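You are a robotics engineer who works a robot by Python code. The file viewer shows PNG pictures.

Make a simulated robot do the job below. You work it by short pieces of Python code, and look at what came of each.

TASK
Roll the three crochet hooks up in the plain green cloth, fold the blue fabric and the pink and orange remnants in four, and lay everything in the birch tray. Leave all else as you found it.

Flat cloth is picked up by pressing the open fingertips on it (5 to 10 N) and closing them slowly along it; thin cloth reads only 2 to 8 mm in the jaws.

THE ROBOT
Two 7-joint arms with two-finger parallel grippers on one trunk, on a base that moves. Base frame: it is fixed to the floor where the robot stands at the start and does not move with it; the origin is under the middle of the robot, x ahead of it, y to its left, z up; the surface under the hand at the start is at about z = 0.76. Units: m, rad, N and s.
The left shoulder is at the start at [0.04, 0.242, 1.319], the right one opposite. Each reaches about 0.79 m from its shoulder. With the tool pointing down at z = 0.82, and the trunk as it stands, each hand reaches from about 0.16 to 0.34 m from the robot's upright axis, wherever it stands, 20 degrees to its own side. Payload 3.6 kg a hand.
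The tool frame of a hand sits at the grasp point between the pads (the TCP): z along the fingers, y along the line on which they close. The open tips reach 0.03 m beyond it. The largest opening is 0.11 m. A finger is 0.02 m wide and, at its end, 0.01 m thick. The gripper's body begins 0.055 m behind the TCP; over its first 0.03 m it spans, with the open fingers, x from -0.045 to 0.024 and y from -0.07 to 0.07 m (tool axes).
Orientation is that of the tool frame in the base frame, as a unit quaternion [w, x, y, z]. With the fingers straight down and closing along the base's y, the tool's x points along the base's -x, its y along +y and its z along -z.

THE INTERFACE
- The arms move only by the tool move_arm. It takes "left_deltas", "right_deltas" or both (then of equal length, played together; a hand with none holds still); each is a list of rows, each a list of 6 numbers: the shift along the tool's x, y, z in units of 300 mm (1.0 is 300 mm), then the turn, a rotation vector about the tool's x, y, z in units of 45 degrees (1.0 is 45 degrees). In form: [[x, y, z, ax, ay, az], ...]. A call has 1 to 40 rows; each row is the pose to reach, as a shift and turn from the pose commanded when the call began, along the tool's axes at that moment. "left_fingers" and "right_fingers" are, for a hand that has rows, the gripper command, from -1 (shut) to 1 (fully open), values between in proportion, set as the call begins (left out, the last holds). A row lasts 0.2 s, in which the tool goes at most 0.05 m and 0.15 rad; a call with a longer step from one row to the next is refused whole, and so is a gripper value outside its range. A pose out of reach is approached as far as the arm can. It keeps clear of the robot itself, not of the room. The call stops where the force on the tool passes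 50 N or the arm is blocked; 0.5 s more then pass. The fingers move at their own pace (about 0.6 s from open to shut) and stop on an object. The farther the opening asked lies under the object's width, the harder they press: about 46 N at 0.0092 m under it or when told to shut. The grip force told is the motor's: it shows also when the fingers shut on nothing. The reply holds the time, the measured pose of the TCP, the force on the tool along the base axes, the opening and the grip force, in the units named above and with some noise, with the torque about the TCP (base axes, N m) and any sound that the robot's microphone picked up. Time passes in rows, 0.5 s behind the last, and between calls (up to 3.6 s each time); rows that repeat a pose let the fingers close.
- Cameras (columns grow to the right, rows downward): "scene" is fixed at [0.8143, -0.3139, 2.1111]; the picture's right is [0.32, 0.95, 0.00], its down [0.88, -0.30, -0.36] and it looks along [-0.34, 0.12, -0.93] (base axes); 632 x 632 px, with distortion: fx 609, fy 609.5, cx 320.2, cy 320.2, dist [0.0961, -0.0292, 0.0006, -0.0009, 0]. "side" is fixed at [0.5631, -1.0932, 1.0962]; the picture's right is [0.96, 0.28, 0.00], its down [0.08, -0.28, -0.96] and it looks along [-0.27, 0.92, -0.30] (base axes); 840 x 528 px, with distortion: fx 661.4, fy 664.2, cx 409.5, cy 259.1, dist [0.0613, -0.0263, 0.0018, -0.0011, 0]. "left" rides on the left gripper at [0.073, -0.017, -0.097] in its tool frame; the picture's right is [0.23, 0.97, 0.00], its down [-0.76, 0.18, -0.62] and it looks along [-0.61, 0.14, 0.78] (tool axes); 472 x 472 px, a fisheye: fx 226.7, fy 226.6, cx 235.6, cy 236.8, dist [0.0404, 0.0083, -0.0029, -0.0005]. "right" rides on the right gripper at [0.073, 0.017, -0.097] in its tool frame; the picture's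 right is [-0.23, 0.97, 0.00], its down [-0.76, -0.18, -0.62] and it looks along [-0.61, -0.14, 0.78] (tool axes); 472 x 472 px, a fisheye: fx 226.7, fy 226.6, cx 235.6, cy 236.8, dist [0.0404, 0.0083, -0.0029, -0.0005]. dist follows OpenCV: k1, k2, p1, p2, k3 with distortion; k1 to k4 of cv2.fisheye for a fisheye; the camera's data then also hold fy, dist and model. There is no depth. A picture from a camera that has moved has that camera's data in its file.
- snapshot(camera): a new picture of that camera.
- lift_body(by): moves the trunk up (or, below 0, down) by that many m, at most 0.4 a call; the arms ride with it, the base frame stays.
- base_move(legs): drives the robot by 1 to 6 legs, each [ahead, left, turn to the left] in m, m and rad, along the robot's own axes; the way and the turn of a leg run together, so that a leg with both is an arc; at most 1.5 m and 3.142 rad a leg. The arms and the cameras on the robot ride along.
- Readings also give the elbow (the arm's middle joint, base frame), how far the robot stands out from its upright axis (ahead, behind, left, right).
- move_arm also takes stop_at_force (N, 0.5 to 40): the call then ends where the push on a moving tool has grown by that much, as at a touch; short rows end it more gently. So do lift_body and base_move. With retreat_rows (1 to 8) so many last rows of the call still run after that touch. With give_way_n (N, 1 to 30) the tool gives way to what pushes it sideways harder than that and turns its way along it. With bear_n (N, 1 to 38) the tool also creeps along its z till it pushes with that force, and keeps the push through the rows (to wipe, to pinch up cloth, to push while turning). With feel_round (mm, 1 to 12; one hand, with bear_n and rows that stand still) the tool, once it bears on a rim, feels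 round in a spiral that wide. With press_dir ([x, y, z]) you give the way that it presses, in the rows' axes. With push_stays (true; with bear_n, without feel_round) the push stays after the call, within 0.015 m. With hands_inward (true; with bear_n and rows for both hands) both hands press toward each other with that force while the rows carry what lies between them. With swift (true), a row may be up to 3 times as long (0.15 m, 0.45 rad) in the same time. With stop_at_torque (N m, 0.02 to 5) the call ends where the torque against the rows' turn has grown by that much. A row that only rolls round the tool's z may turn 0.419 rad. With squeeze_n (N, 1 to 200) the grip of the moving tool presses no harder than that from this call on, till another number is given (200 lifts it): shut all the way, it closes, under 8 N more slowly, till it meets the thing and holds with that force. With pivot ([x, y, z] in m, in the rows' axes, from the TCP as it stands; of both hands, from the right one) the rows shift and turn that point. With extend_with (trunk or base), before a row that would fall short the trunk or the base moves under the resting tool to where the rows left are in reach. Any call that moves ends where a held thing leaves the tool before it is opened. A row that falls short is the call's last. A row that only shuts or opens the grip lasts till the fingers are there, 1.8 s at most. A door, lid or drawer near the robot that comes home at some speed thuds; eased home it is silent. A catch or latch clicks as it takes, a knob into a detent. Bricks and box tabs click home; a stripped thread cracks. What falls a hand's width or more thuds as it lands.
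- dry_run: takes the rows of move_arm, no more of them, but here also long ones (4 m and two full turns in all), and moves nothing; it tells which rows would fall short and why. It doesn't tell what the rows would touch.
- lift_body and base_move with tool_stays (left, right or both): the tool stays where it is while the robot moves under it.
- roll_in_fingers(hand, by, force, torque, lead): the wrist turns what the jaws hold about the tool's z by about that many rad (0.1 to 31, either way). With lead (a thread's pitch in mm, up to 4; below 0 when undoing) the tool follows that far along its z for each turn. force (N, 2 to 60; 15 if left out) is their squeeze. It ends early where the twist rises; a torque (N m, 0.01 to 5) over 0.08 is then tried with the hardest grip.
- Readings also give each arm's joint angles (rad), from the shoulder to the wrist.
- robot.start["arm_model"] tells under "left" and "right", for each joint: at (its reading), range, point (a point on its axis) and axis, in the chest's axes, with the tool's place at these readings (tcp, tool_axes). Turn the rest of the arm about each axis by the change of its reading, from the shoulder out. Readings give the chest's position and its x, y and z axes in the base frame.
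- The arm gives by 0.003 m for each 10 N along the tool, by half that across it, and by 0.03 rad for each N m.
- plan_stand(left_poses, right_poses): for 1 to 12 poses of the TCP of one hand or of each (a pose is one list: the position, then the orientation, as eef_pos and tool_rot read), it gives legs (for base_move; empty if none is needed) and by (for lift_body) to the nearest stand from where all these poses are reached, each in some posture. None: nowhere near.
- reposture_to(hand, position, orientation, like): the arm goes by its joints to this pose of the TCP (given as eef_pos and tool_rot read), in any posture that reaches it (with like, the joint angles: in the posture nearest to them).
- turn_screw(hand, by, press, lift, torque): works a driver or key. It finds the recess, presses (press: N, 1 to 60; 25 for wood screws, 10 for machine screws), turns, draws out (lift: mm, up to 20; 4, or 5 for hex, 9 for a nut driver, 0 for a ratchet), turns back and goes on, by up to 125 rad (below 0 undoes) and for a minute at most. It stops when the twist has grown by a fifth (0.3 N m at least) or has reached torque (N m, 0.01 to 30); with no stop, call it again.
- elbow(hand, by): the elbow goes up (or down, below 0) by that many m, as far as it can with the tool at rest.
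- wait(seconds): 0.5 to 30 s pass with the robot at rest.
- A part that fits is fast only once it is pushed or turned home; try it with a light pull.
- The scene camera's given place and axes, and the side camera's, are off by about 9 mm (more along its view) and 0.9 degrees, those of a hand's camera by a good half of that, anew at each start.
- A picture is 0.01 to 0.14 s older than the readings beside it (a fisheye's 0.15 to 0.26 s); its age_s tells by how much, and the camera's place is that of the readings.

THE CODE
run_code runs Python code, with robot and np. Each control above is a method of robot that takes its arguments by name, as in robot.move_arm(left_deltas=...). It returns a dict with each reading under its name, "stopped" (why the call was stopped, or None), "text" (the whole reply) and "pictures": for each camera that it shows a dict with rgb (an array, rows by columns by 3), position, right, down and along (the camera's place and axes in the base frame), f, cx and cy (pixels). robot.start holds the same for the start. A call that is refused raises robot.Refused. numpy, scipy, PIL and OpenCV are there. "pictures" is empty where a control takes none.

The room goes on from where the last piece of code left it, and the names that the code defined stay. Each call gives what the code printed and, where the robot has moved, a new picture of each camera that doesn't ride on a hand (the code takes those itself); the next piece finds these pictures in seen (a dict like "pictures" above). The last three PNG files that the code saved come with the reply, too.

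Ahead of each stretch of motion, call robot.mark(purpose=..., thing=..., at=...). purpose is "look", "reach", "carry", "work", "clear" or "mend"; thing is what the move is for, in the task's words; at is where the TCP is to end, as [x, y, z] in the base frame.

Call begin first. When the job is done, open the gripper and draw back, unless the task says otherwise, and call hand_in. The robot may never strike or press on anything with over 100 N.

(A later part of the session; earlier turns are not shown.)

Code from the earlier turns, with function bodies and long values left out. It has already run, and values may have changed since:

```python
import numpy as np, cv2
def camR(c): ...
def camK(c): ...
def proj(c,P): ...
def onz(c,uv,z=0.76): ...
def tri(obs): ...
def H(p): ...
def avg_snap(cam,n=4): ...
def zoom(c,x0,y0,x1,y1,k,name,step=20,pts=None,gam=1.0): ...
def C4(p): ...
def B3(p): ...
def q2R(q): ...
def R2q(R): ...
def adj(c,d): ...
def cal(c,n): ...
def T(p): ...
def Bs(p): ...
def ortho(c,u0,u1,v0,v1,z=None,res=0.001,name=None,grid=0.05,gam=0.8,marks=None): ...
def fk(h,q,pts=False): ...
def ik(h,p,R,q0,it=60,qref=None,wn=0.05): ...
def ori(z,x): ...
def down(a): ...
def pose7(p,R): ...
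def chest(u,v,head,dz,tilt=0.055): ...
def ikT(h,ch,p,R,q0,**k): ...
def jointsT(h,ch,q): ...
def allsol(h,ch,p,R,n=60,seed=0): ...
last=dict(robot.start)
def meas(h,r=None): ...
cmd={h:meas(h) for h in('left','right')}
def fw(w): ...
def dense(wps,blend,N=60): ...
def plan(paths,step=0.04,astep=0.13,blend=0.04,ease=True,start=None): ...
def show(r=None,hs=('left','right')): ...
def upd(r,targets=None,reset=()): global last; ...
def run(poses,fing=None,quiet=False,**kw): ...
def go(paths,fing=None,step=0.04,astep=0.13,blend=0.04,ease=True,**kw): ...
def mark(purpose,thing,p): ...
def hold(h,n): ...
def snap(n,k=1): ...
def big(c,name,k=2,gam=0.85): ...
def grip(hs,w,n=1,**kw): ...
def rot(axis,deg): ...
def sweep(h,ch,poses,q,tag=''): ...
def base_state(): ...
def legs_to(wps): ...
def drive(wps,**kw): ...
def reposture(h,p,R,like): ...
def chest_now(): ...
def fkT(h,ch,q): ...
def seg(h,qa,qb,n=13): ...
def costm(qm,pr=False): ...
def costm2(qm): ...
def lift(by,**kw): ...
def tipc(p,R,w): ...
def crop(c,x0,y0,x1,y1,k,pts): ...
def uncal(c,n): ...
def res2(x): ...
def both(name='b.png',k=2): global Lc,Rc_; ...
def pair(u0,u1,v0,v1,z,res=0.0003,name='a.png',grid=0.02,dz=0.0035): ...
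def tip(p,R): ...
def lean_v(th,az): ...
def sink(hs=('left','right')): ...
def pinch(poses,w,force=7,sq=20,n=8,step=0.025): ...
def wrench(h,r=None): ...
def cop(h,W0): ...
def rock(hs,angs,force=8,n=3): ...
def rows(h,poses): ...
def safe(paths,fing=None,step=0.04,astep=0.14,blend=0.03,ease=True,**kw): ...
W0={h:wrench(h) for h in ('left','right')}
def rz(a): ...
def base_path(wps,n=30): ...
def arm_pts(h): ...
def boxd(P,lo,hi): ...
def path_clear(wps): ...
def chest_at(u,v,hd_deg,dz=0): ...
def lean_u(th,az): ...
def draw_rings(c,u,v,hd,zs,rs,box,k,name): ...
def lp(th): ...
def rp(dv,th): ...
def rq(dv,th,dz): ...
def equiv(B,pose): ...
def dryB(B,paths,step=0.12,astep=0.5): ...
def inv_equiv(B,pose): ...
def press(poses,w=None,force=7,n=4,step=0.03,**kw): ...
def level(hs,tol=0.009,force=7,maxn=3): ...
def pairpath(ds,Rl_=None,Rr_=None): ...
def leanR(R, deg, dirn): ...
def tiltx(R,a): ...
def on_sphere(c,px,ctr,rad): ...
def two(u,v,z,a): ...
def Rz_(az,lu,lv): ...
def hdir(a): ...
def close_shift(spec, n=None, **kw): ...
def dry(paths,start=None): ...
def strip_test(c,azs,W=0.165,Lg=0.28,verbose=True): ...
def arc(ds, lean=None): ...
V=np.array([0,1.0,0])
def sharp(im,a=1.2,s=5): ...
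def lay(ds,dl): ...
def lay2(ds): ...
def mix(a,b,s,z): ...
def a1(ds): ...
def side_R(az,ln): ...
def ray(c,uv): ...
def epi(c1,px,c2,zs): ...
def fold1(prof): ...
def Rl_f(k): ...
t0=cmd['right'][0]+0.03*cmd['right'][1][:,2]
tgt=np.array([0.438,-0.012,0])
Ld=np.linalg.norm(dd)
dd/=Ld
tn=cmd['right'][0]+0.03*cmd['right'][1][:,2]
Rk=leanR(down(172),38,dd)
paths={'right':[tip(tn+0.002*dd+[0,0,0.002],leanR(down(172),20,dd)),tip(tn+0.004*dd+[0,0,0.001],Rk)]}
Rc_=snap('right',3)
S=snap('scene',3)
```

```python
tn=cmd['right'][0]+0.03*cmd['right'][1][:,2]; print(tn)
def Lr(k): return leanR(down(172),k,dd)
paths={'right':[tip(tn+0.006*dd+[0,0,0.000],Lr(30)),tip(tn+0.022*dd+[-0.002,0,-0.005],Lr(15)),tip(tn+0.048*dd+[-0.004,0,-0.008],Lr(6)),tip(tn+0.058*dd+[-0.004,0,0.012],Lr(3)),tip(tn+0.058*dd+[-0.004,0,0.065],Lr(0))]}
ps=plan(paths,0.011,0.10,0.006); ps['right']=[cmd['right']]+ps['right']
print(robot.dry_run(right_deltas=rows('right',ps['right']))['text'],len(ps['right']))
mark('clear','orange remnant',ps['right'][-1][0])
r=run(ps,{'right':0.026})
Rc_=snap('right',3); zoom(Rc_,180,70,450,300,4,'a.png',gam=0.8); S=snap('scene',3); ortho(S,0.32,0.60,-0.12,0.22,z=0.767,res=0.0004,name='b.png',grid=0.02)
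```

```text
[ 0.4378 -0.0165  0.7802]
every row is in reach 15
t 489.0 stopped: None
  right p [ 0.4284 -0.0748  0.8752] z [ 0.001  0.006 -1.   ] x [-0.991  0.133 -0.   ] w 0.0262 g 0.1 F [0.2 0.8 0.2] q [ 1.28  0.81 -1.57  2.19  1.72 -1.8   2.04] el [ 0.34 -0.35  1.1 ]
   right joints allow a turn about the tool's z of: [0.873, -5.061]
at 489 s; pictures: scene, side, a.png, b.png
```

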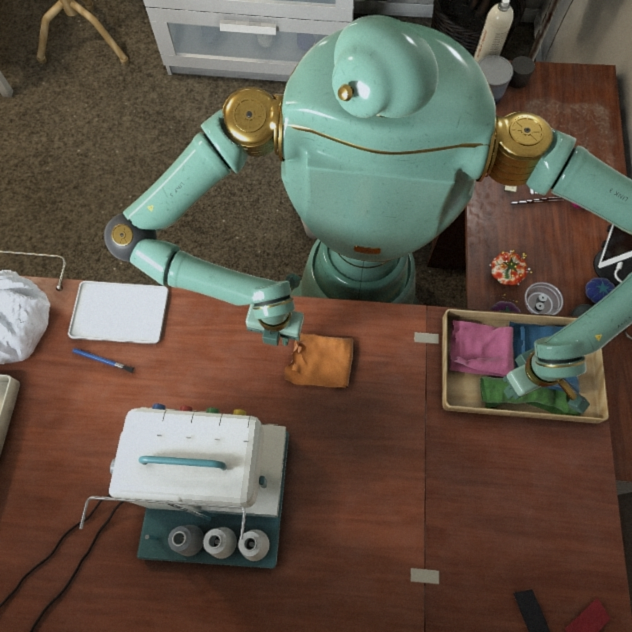

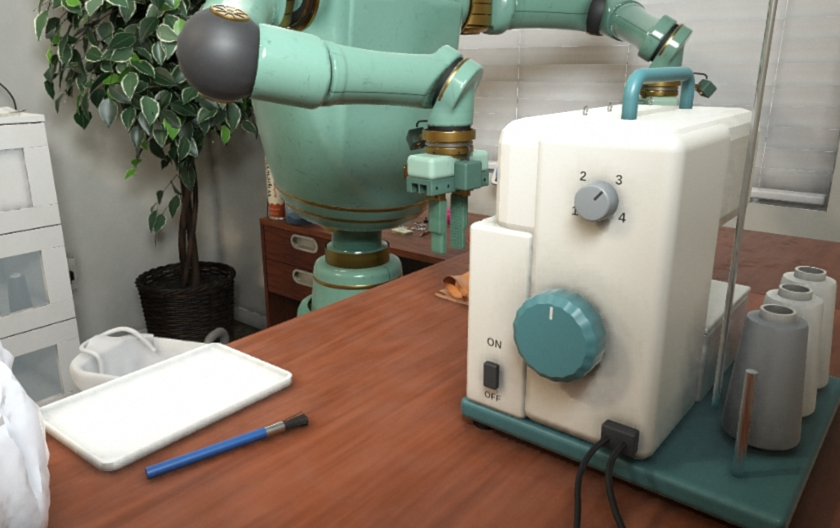

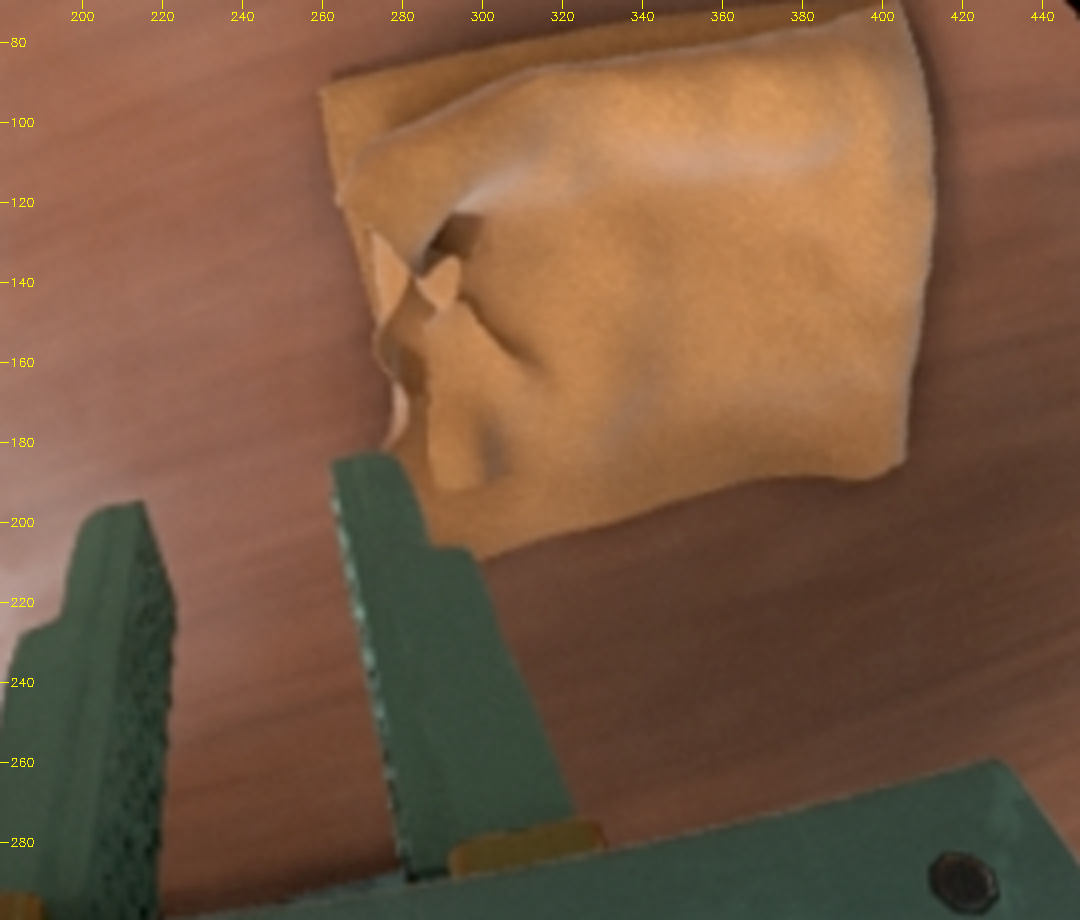

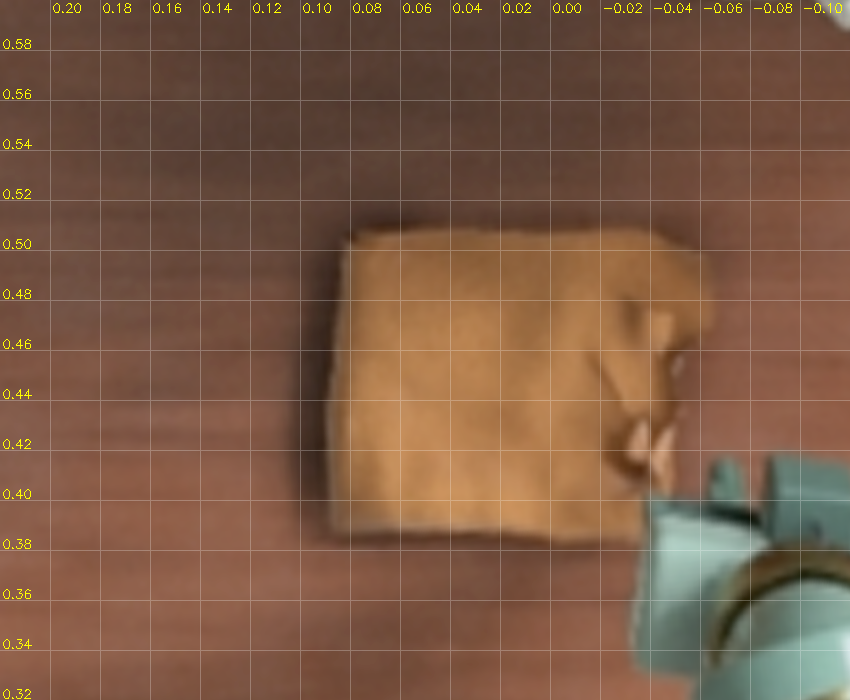

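```python
Rc_=snap('right',8); S=snap('scene',8); Sd=snap('side',8)
zoom(Rc_,245,80,345,215,8,'a.png',gam=1.1,step=10); zoom(S,275,325,365,395,12,'b.png',gam=1.0,step=10); zoom(Sd,425,262,475,312,16,'c.png',gam=0.9,step=10)
```

```text
at 489 s; pictures: a.png, b.png, c.png
```

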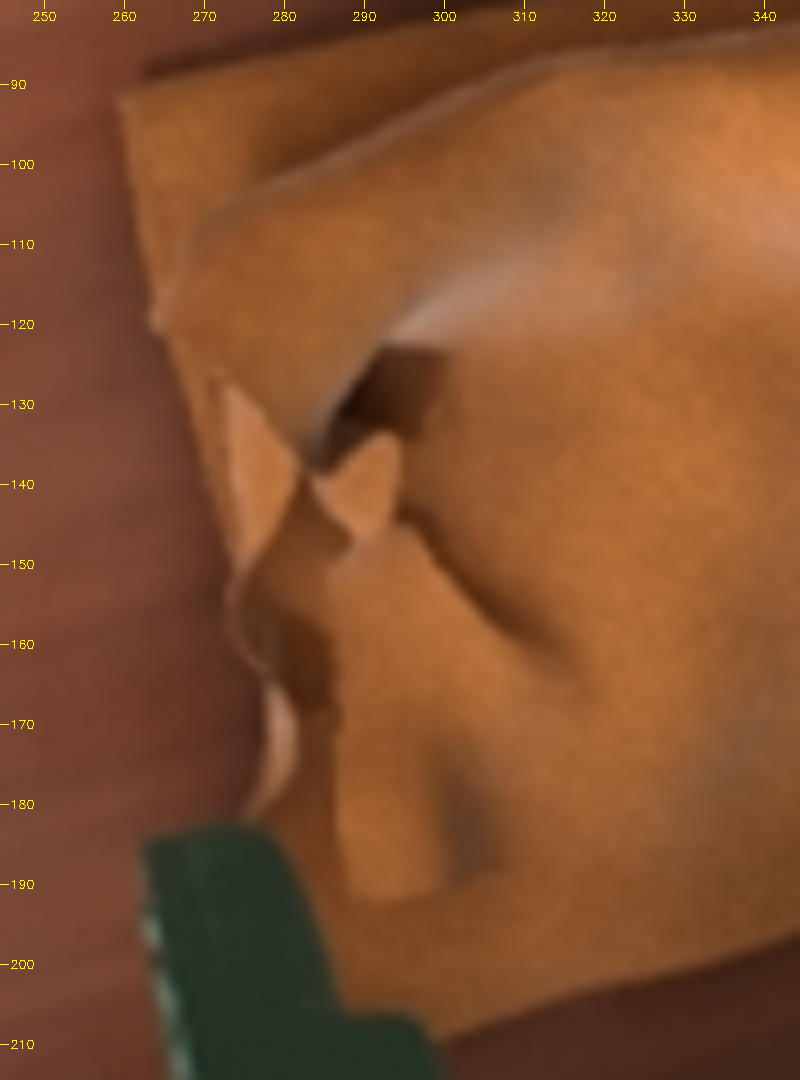

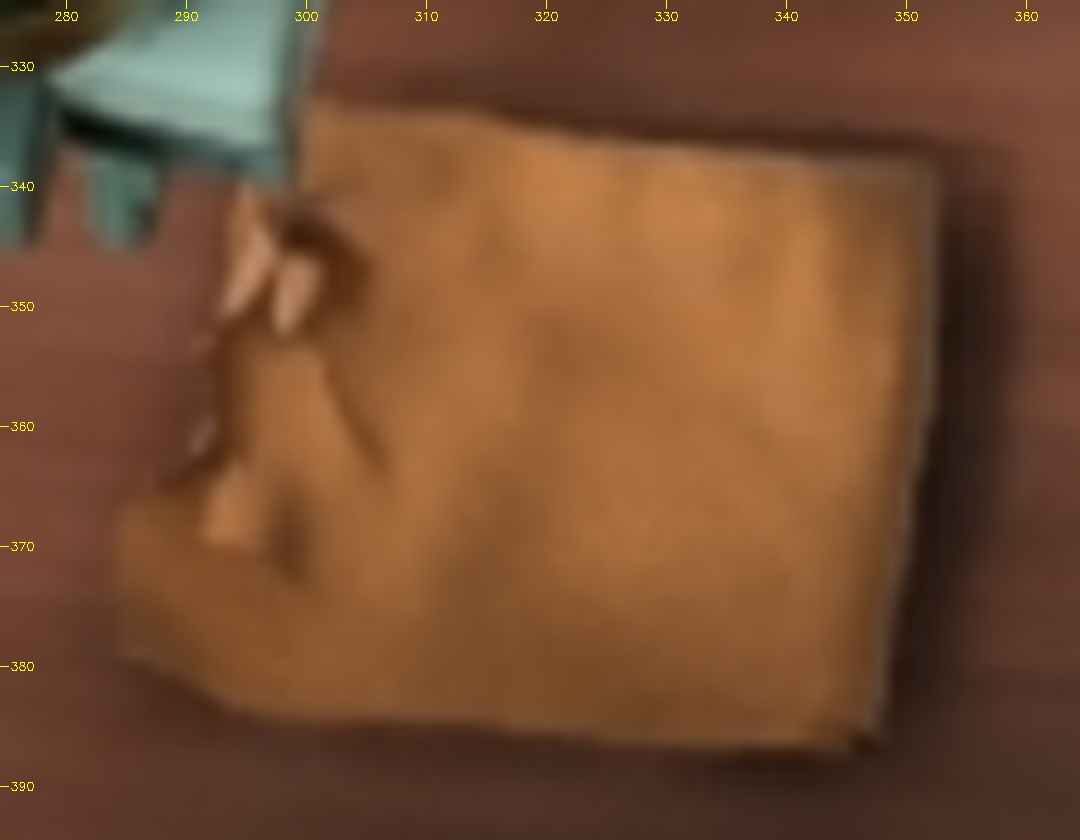

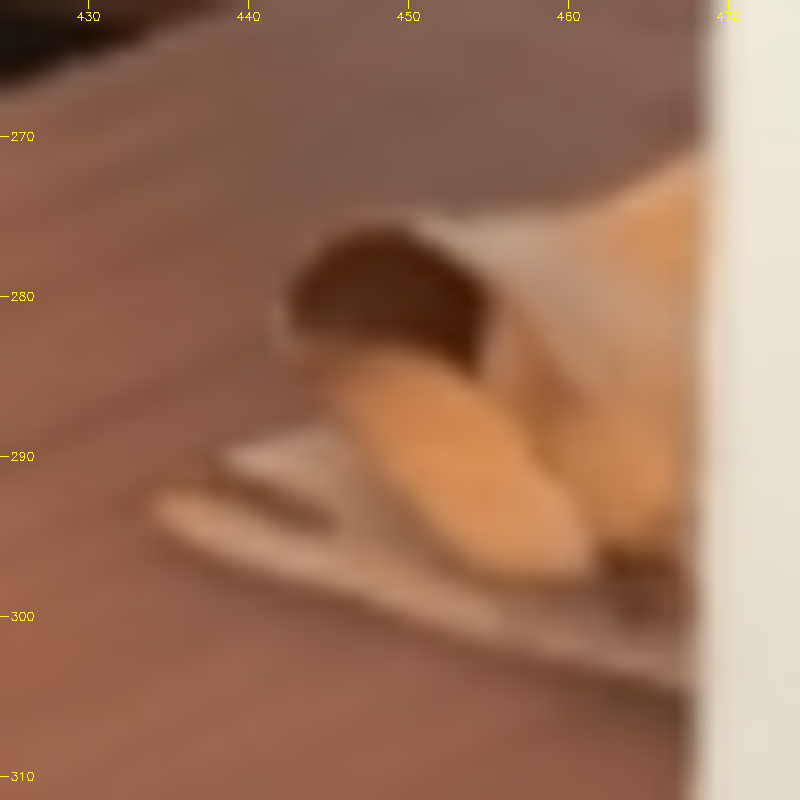

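```python
for nm,a,b in [('blob',(299.3,348.5),(290,140)),('tri',(295.5,346),(277,138)),('pit',(301,343.5),(291,128)),('top corner',(291.5,370),(288.5,191.5)),('ridge end',(306.5,363.5),(315,163)),('low edge bump',(291.5,360.5),(280,172))]:
    o=tri([(S,a),(Rc_,b)]); print(nm,T(o[0]).round(4),np.round(o[1],1).tolist(),proj(Sd,o[0])[0].round(0))
for nm,a,b in [('tube near end',(442.5,282),(264,119)),('tube top',(449,276),(272,127)),('lower corner',(434,293),(260,92))]:
    o=tri([(Sd,a),(Rc_,b)]); print(nm,T(o[0]).round(4),np.round(o[1],1).tolist())
```

```text
blob [ 0.4236 -0.0308  0.7739] [[1.8, -0.4], [-4.2, 2.5]] [463. 289.]
tri [ 0.4183 -0.0405  0.7733] [[1.6, -0.2], [-3.8, 2.1]] [456. 290.]
pit [ 0.4126 -0.0278  0.7788] [[1.7, -0.4], [-4.2, 2.8]] [458. 283.]
top corner [ 0.4751 -0.0445  0.7671] [[1.9, -0.1], [-3.9, 1.8]] [488. 303.]
ridge end [ 0.4555 -0.0118  0.7647] [[1.7, -0.5], [-3.6, 2.2]] [489. 296.]
low edge bump [ 0.4523 -0.0468  0.7668] [[1.7, -0.1], [-3.8, 1.8]] [474. 300.]
tube near end [ 0.3963 -0.0432  0.7818] [[0.5, -0.1], [-0.8, -0.5]]
tube top [ 0.4034 -0.0391  0.791 ] [[-0.4, 0.1], [0.6, 0.4]]
lower corner [ 0.3768 -0.0376  0.7591] [[0.6, -0.1], [-0.9, -0.6]]
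at 489 s; pictures: none, as the robot has not moved
```

```python
Rq=down(264)
mark('mend','orange remnant',[0.421,-0.027,0.7985])
r=safe({'right':[(np.array([0.421,-0.033,0.845]),down(250)),(np.array([0.421,-0.027,0.822]),Rq),(np.array([0.421,-0.027,0.7985]),Rq)]},{'right':0.002},step=0.02,astep=0.145,blend=0.012)
Rc_=snap('right',3); zoom(Rc_,120,90,380,300,4,'a.png',gam=0.9)
if r is not None and not r['stopped']:
    r=grip('right',0.066,n=2)
    Rc_=snap('right',3); zoom(Rc_,120,90,380,300,4,'b.png',gam=0.9)
```

```text
t 492.2 stopped: None
  right p [ 0.421  -0.0273  0.7972] z [-0.004  0.001 -1.   ] x [-0.104 -0.995 -0.   ] w 0.0 g 22.6 F [0.2 1.1 0.5] q [ 1.08  0.62 -1.58  2.01  1.49 -1.76  0.45] el [ 0.34 -0.3   1.04]
   right joints allow a turn about the tool's z of: [2.443, -3.491]
t 493.2 stopped: None
  right p [ 0.4213 -0.0274  0.7978] z [ 0.003  0.    -1.   ] x [-0.106 -0.994 -0.001] w 0.0658 g 0.0 F [0.1 1.  0.2] q [ 1.08  0.62 -1.58  2.01  1.49 -1.76  0.46] el [ 0.34 -0.3   1.04]
   right joints allow a turn about the tool's z of: [2.443, -3.491]
at 493 s; pictures: scene, side, a.png, b.png
```

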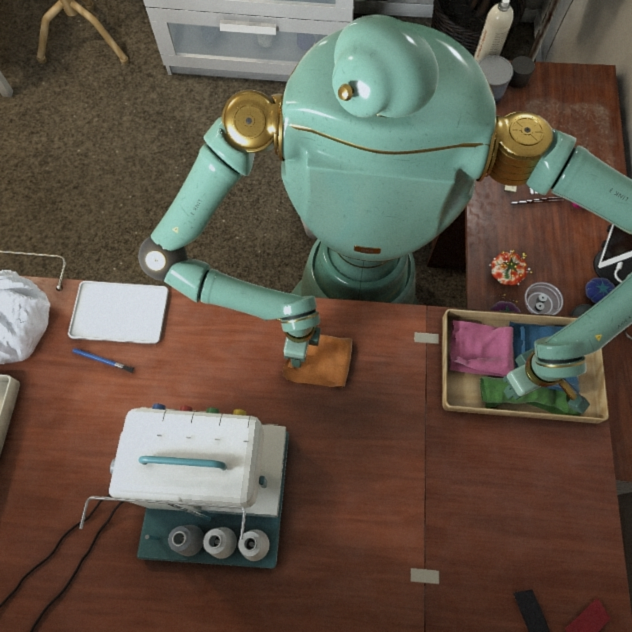

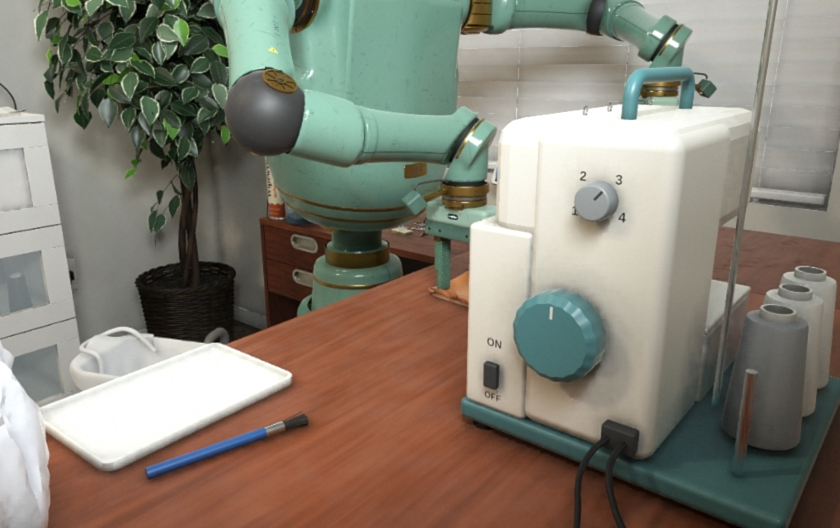

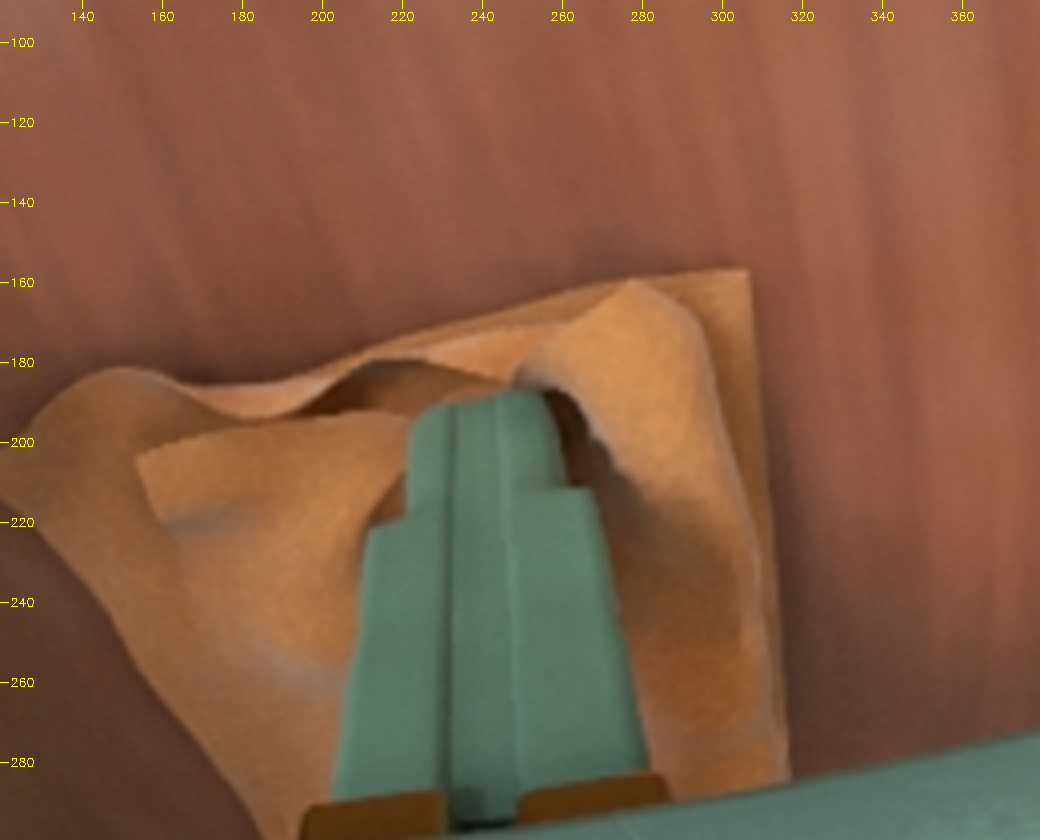

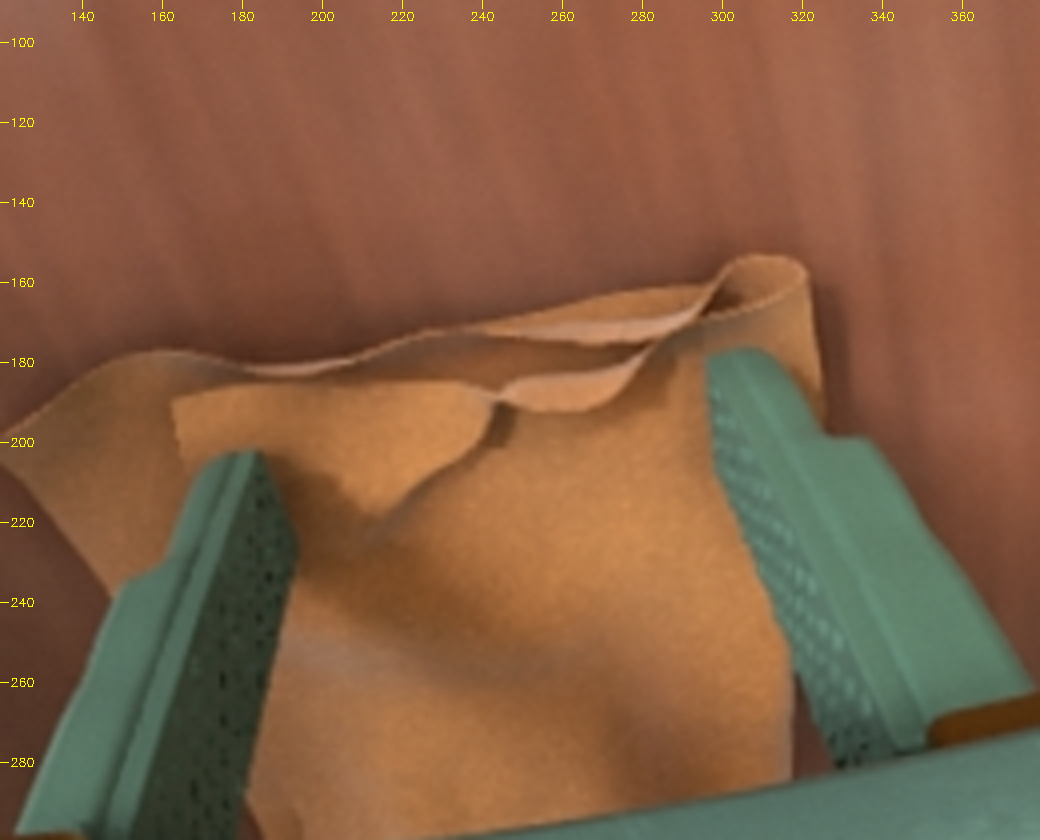

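```python
Rl=down(-3)
pL=np.array([0.453,0.078,0.842])
paths={'right':[(np.array([0.421,-0.028,0.85]),Rq),(np.array([0.405,-0.12,0.885]),down(255)),(np.array([0.39,-0.20,0.90]),down(245))],
       'left':[(np.array([0.51,0.37,0.925]),down(24)),(np.array([0.47,0.19,0.895]),down(6)),(pL,Rl)]}
mark('reach','orange remnant',pL)
r=safe(paths,{'left':0.046},step=0.04,blend=0.04)
Lc=snap('left',4); ortho(Lc,0.35,0.55,-0.09,0.15,z=0.772,res=0.00028,grid=0.02,name='b.png'); zoom(Lc,130,70,450,310,3,'a.png',gam=0.8)
S=snap('scene',3); ortho(S,0.32,0.60,-0.12,0.22,z=0.767,res=0.0004,name='c.png',grid=0.02)
```

```text
t 496.5 stopped: None
  right p [ 0.3905 -0.2005  0.8996] z [-0.004  0.002 -1.   ] x [-0.422 -0.907  0.   ] w 0.0658 g 0.0 F [0.3 0.8 0.1] q [ 1.21  1.29 -1.45  2.35  1.74 -1.7   0.41] el [ 0.22 -0.43  1.14]
  left p [0.4539 0.078  0.8413] z [ 0.006  0.003 -1.   ] x [ 0.999 -0.053  0.005] w 0.0458 g 0.1 F [-0.2  0.2  0. ] q [ 1.48  0.15 -1.86  1.73  1.74 -1.55 -1.03] el [0.46 0.35 1.12]
   left joints allow a turn about the tool's z of: [1.92, -4.363] | right joints allow a turn about the tool's z of: [2.443, -3.316]
at 496 s; pictures: scene, side, b.png, a.png, c.png
```

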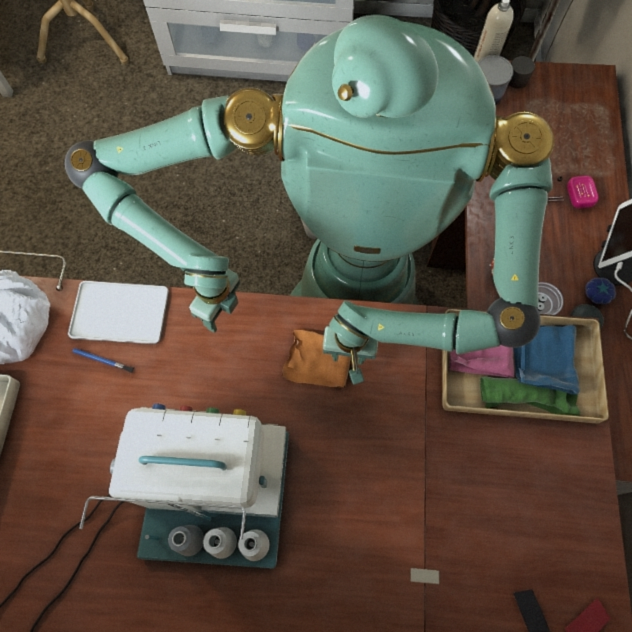

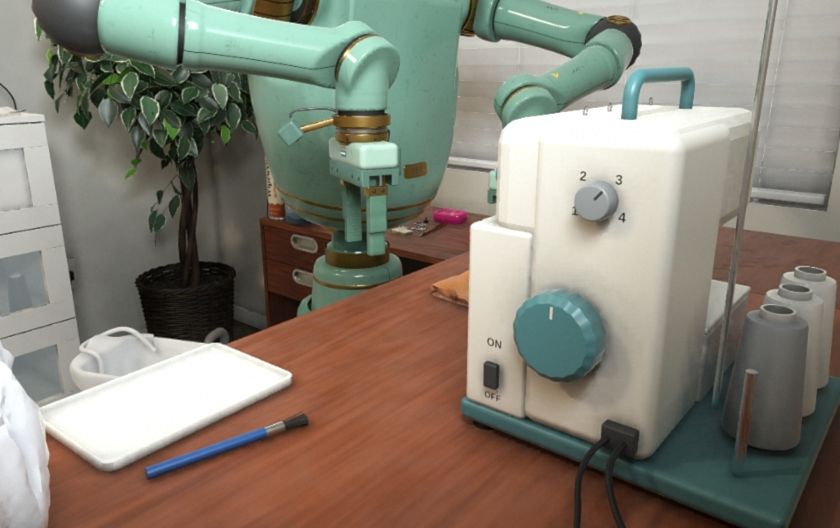

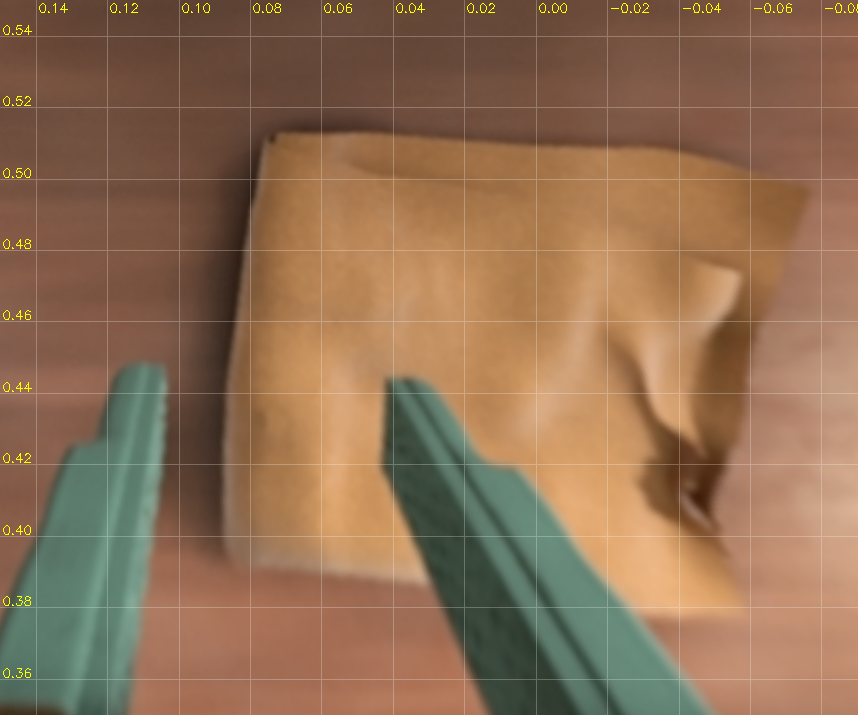

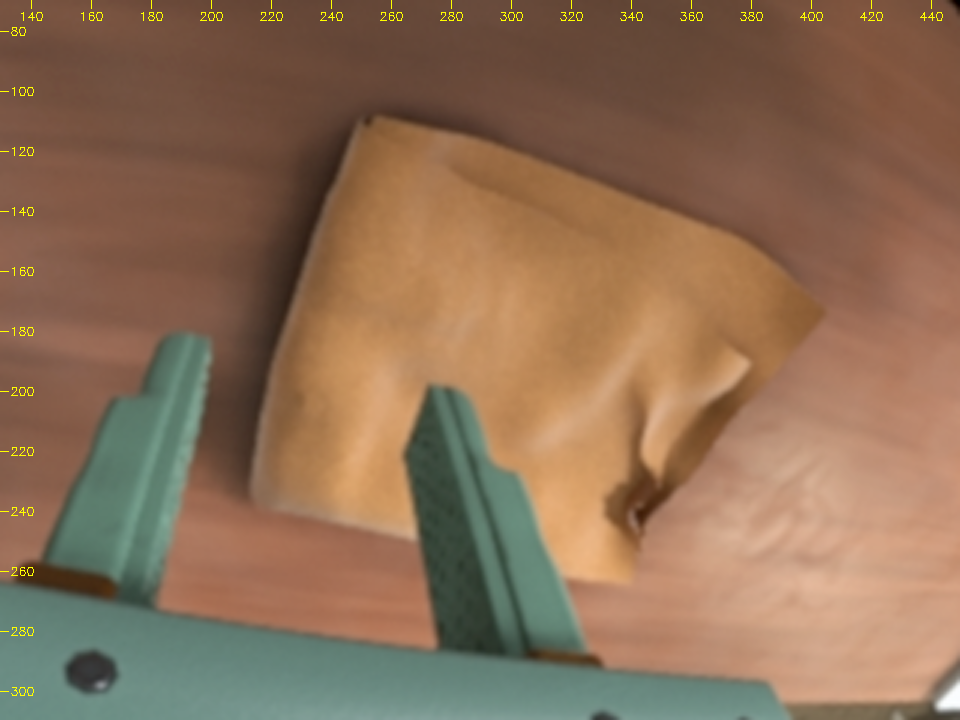

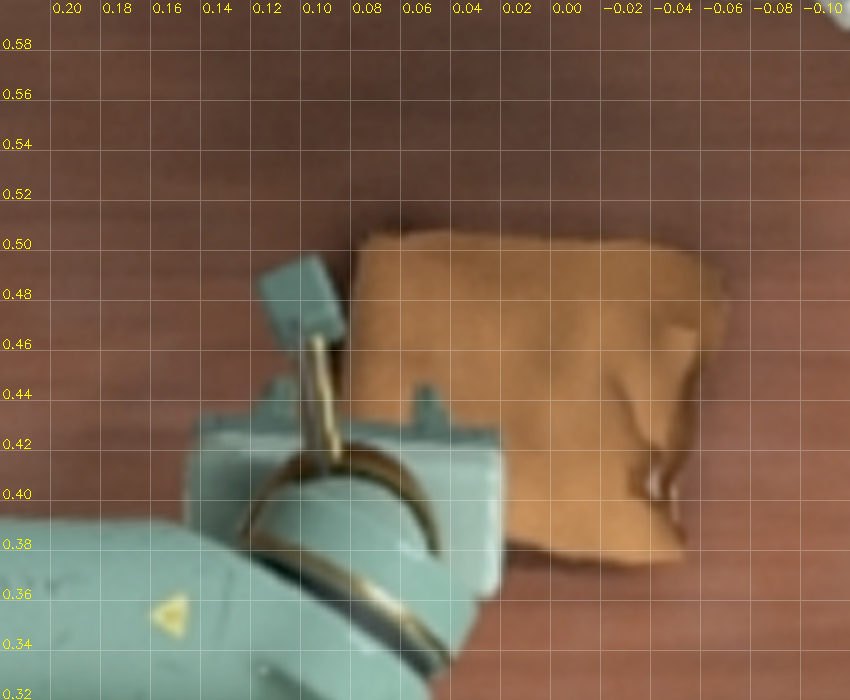

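```python
azs=84.5; d=np.array([np.cos(np.radians(azs)),np.sin(np.radians(azs)),0]); nn=np.array([d[1],-d[0],0])
E=np.array([0.450,0.084,0]); Rl=leanR(down(azs-90),2.0,d)
tl=E-0.006*d+[0,0,0.770]
mark('reach','orange remnant',tip(tl,Rl)[0])
r=press({'left':[tip(tl+[0,0,0.02],Rl),tip(tl,Rl)]},w=0.046,force=4,n=4,step=0.02)
Lc=snap('left',3); zoom(Lc,130,60,440,310,3,'a.png',gam=0.8)
```

```text
t 499.4 stopped: None
  left p [0.4499 0.0785 0.7949] z [-0.002 -0.037 -0.999] x [ 0.996 -0.092  0.001] w 0.0458 g 0.1 F [-0.2  0.2  0.4] q [ 1.36  0.16 -1.87  1.67  1.6  -1.46 -1.15] el [0.45 0.36 1.08]
   left joints allow a turn about the tool's z of: [1.745, -4.189]
left W0 [-0.1692  0.1462  0.2   ] cop [0.0759 0.1424] [-0.0466 -0.0809 -0.2032]
at 499 s; pictures: scene, side, a.png
```

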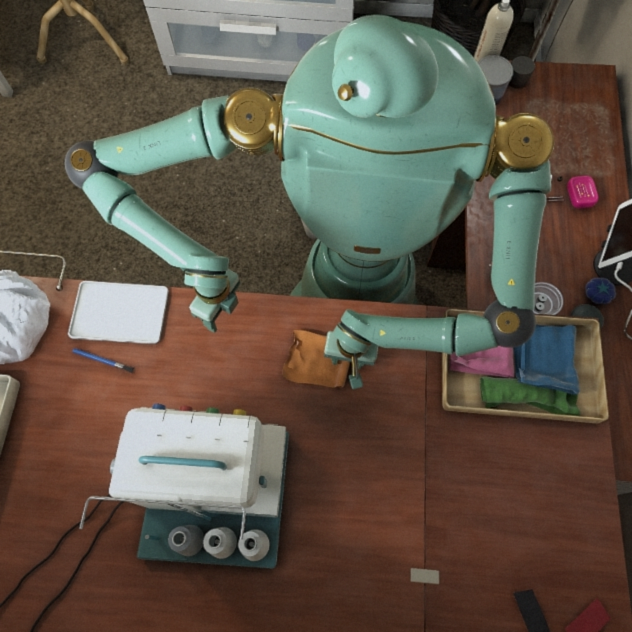

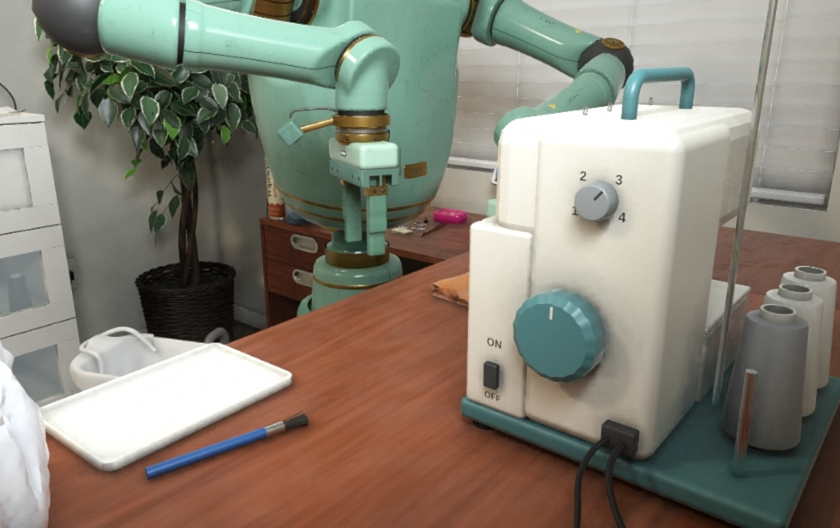

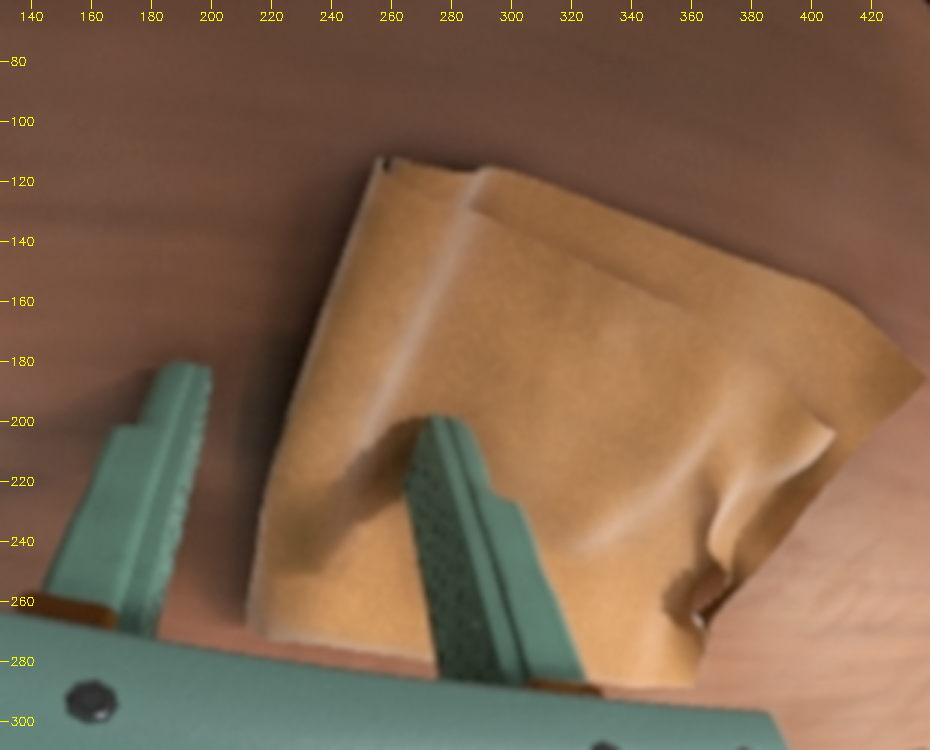

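```python
upd(robot.snapshot(camera='left')); show(last,('left',))
Fz=wrench('left')[0][2]; print(Fz)
if Fz<2.5:
    r=run({'left':hold('left',3)},bear_n=4,push_stays=True); print(cop('left',W0['left']))
mark('work','orange remnant',cmd['left'][0]-0.020*d)
r=close_shift({'left':(-0.020*d,0.046)},squeeze_n=20,bear_n=4)
Lc=snap('left',3); zoom(Lc,130,60,460,310,3,'a.png',gam=0.8)
S=snap('scene',3); ortho(S,0.32,0.60,-0.12,0.22,z=0.767,res=0.0004,name='c.png',grid=0.02)
```

```text
Traceback (most recent call last):
  File "code222", line 1, in <module>
    upd(robot.snapshot(camera='left')); show(last,('left',))
    ~~~^^^^^^^^^^^^^^^^^^^^^^^^^^^^^^^
  File "code8", line 52, in upd
    pm,Rm=meas(h,r)
          ~~~~^^^^^
  File "code8", line 6, in meas
    r=r or last; return T(r[h+'_eef_pos']), RT.T@q2R(r[h+'_tool_rot'])
                          ~^^^^^^^^^^^^^^
KeyError: 'left_eef_pos'
at 499 s; pictures: none, as the robot has not moved
```

```python
last=r
print(cmd['left'][0],meas('left')[0])
```

```text
[0.4499 0.0785 0.7949] [0.4499 0.0785 0.7949]
at 499 s; pictures: none, as the robot has not moved
```

```python
mark('work','orange remnant',cmd['left'][0]-0.020*d)
r=run({'left':hold('left',2)},bear_n=4,push_stays=True); print(cop('left',W0['left']))
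r=close_shift({'left':(-0.020*d,0.046)},squeeze_n=20,bear_n=4)
Lc=snap('left',3); zoom(Lc,130,60,460,310,3,'a.png',gam=0.8)
S=snap('scene',3); ortho(S,0.32,0.60,-0.12,0.22,z=0.767,res=0.0004,name='c.png',grid=0.02)
```

```text
t 500.3 stopped: None
  left p [0.4497 0.0784 0.7936] z [-0.002 -0.037 -0.999] x [ 0.996 -0.092  0.001] w 0.0458 g 0.1 F [0.6 0.6 2.7] q [ 1.36  0.16 -1.87  1.66  1.59 -1.46 -1.15] el [0.45 0.36 1.08]
   left joints allow a turn about the tool's z of: [1.745, -4.189]
(array([-0.0154,  0.0265]), array([ 0.7508, -0.4171, -2.5164]))
t 503.4 stopped: None
  left p [0.4482 0.0581 0.7941] z [-0.002 -0.039 -0.999] x [ 0.996 -0.094  0.001] w 0.0103 g 21.7 F [-0.4  1.3  4.3] q [ 1.35  0.1  -1.86  1.61  1.61 -1.47 -1.14] el [0.45 0.34 1.08]
   left joints allow a turn about the tool's z of: [1.745, -4.189]
at 503 s; pictures: scene, side, a.png, c.png
```

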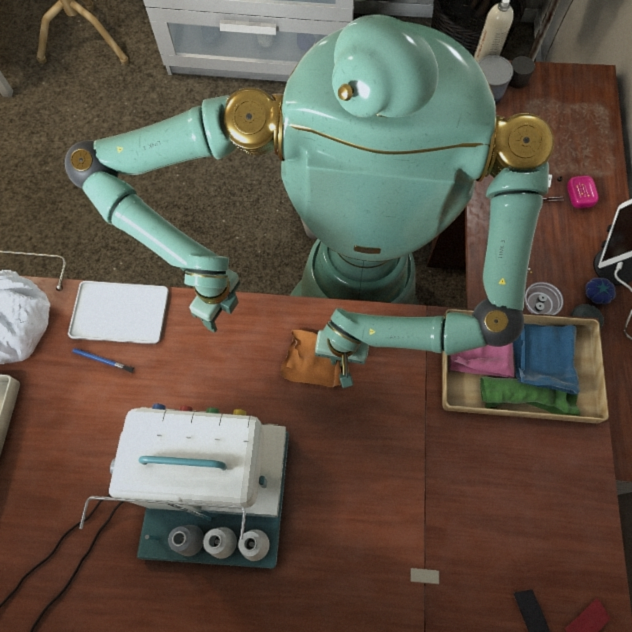

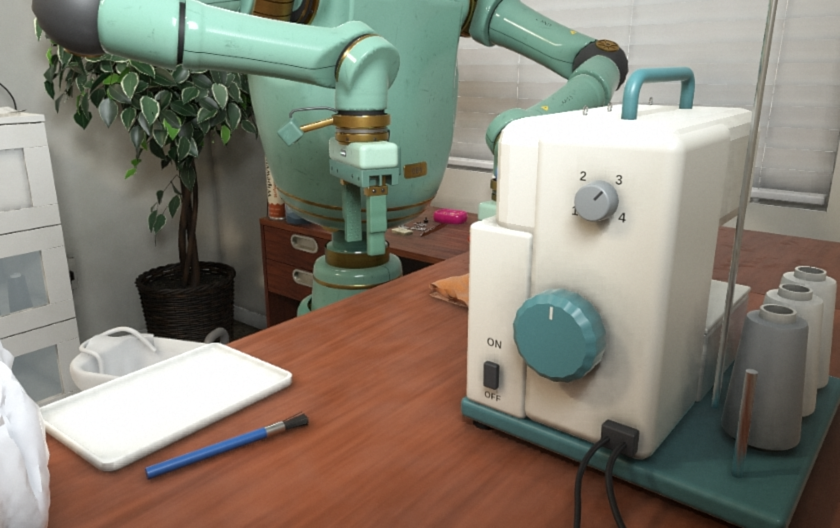

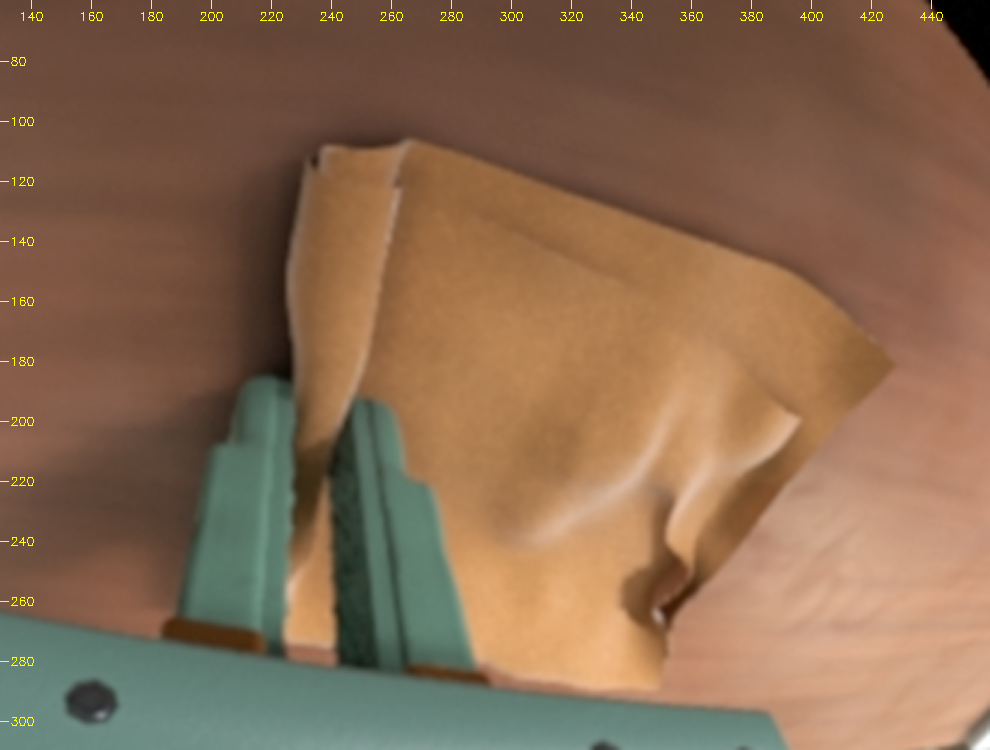

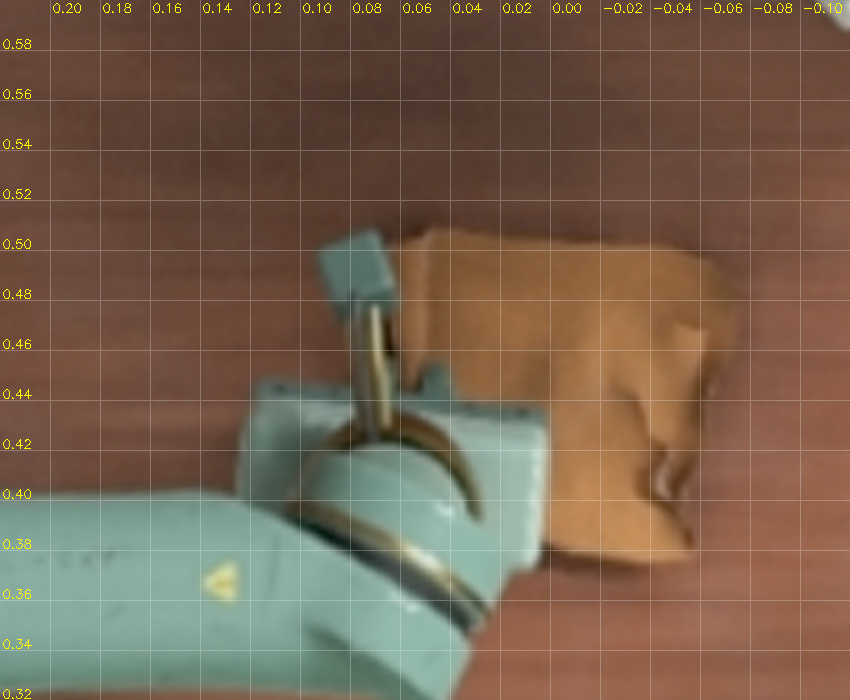

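```python
mark('carry','orange remnant',[0.40,0.452,0.825])
Rc1=leanR(down(-2),10,V); Rc2=leanR(down(0),18,V)
r=safe({'left':[tip([0.444,0.068,0.795],leanR(down(-5),5,V)),tip([0.412,0.14,0.83],Rc1),tip([0.399,0.21,0.843],Rc2),tip([0.398,0.28,0.847],Rc2),tip([0.398,0.37,0.847],Rc2)]},step=0.026,blend=0.04)
Lc=snap('left',2); zoom(Lc,0,0,472,330,2,'a.png',gam=0.8); S=snap('scene',2); ortho(S,0.26,0.62,0.15,0.68,z=0.805,res=0.0006,name='b.png')
```

```text
t 506.9 stopped: None
  left p [0.397  0.3798 0.8758] z [-0.004 -0.307 -0.952] x [ 1.    -0.004 -0.003] w 0.0101 g 20.0 F [-0.3  0.2  1.2] q [ 1.39  1.44 -1.8   2.33  1.65 -1.13 -1.9 ] el [0.24 0.65 1.17]
   left joints allow a turn about the tool's z of: [1.047, -4.887]
at 507 s; pictures: scene, side, a.png, b.png
```

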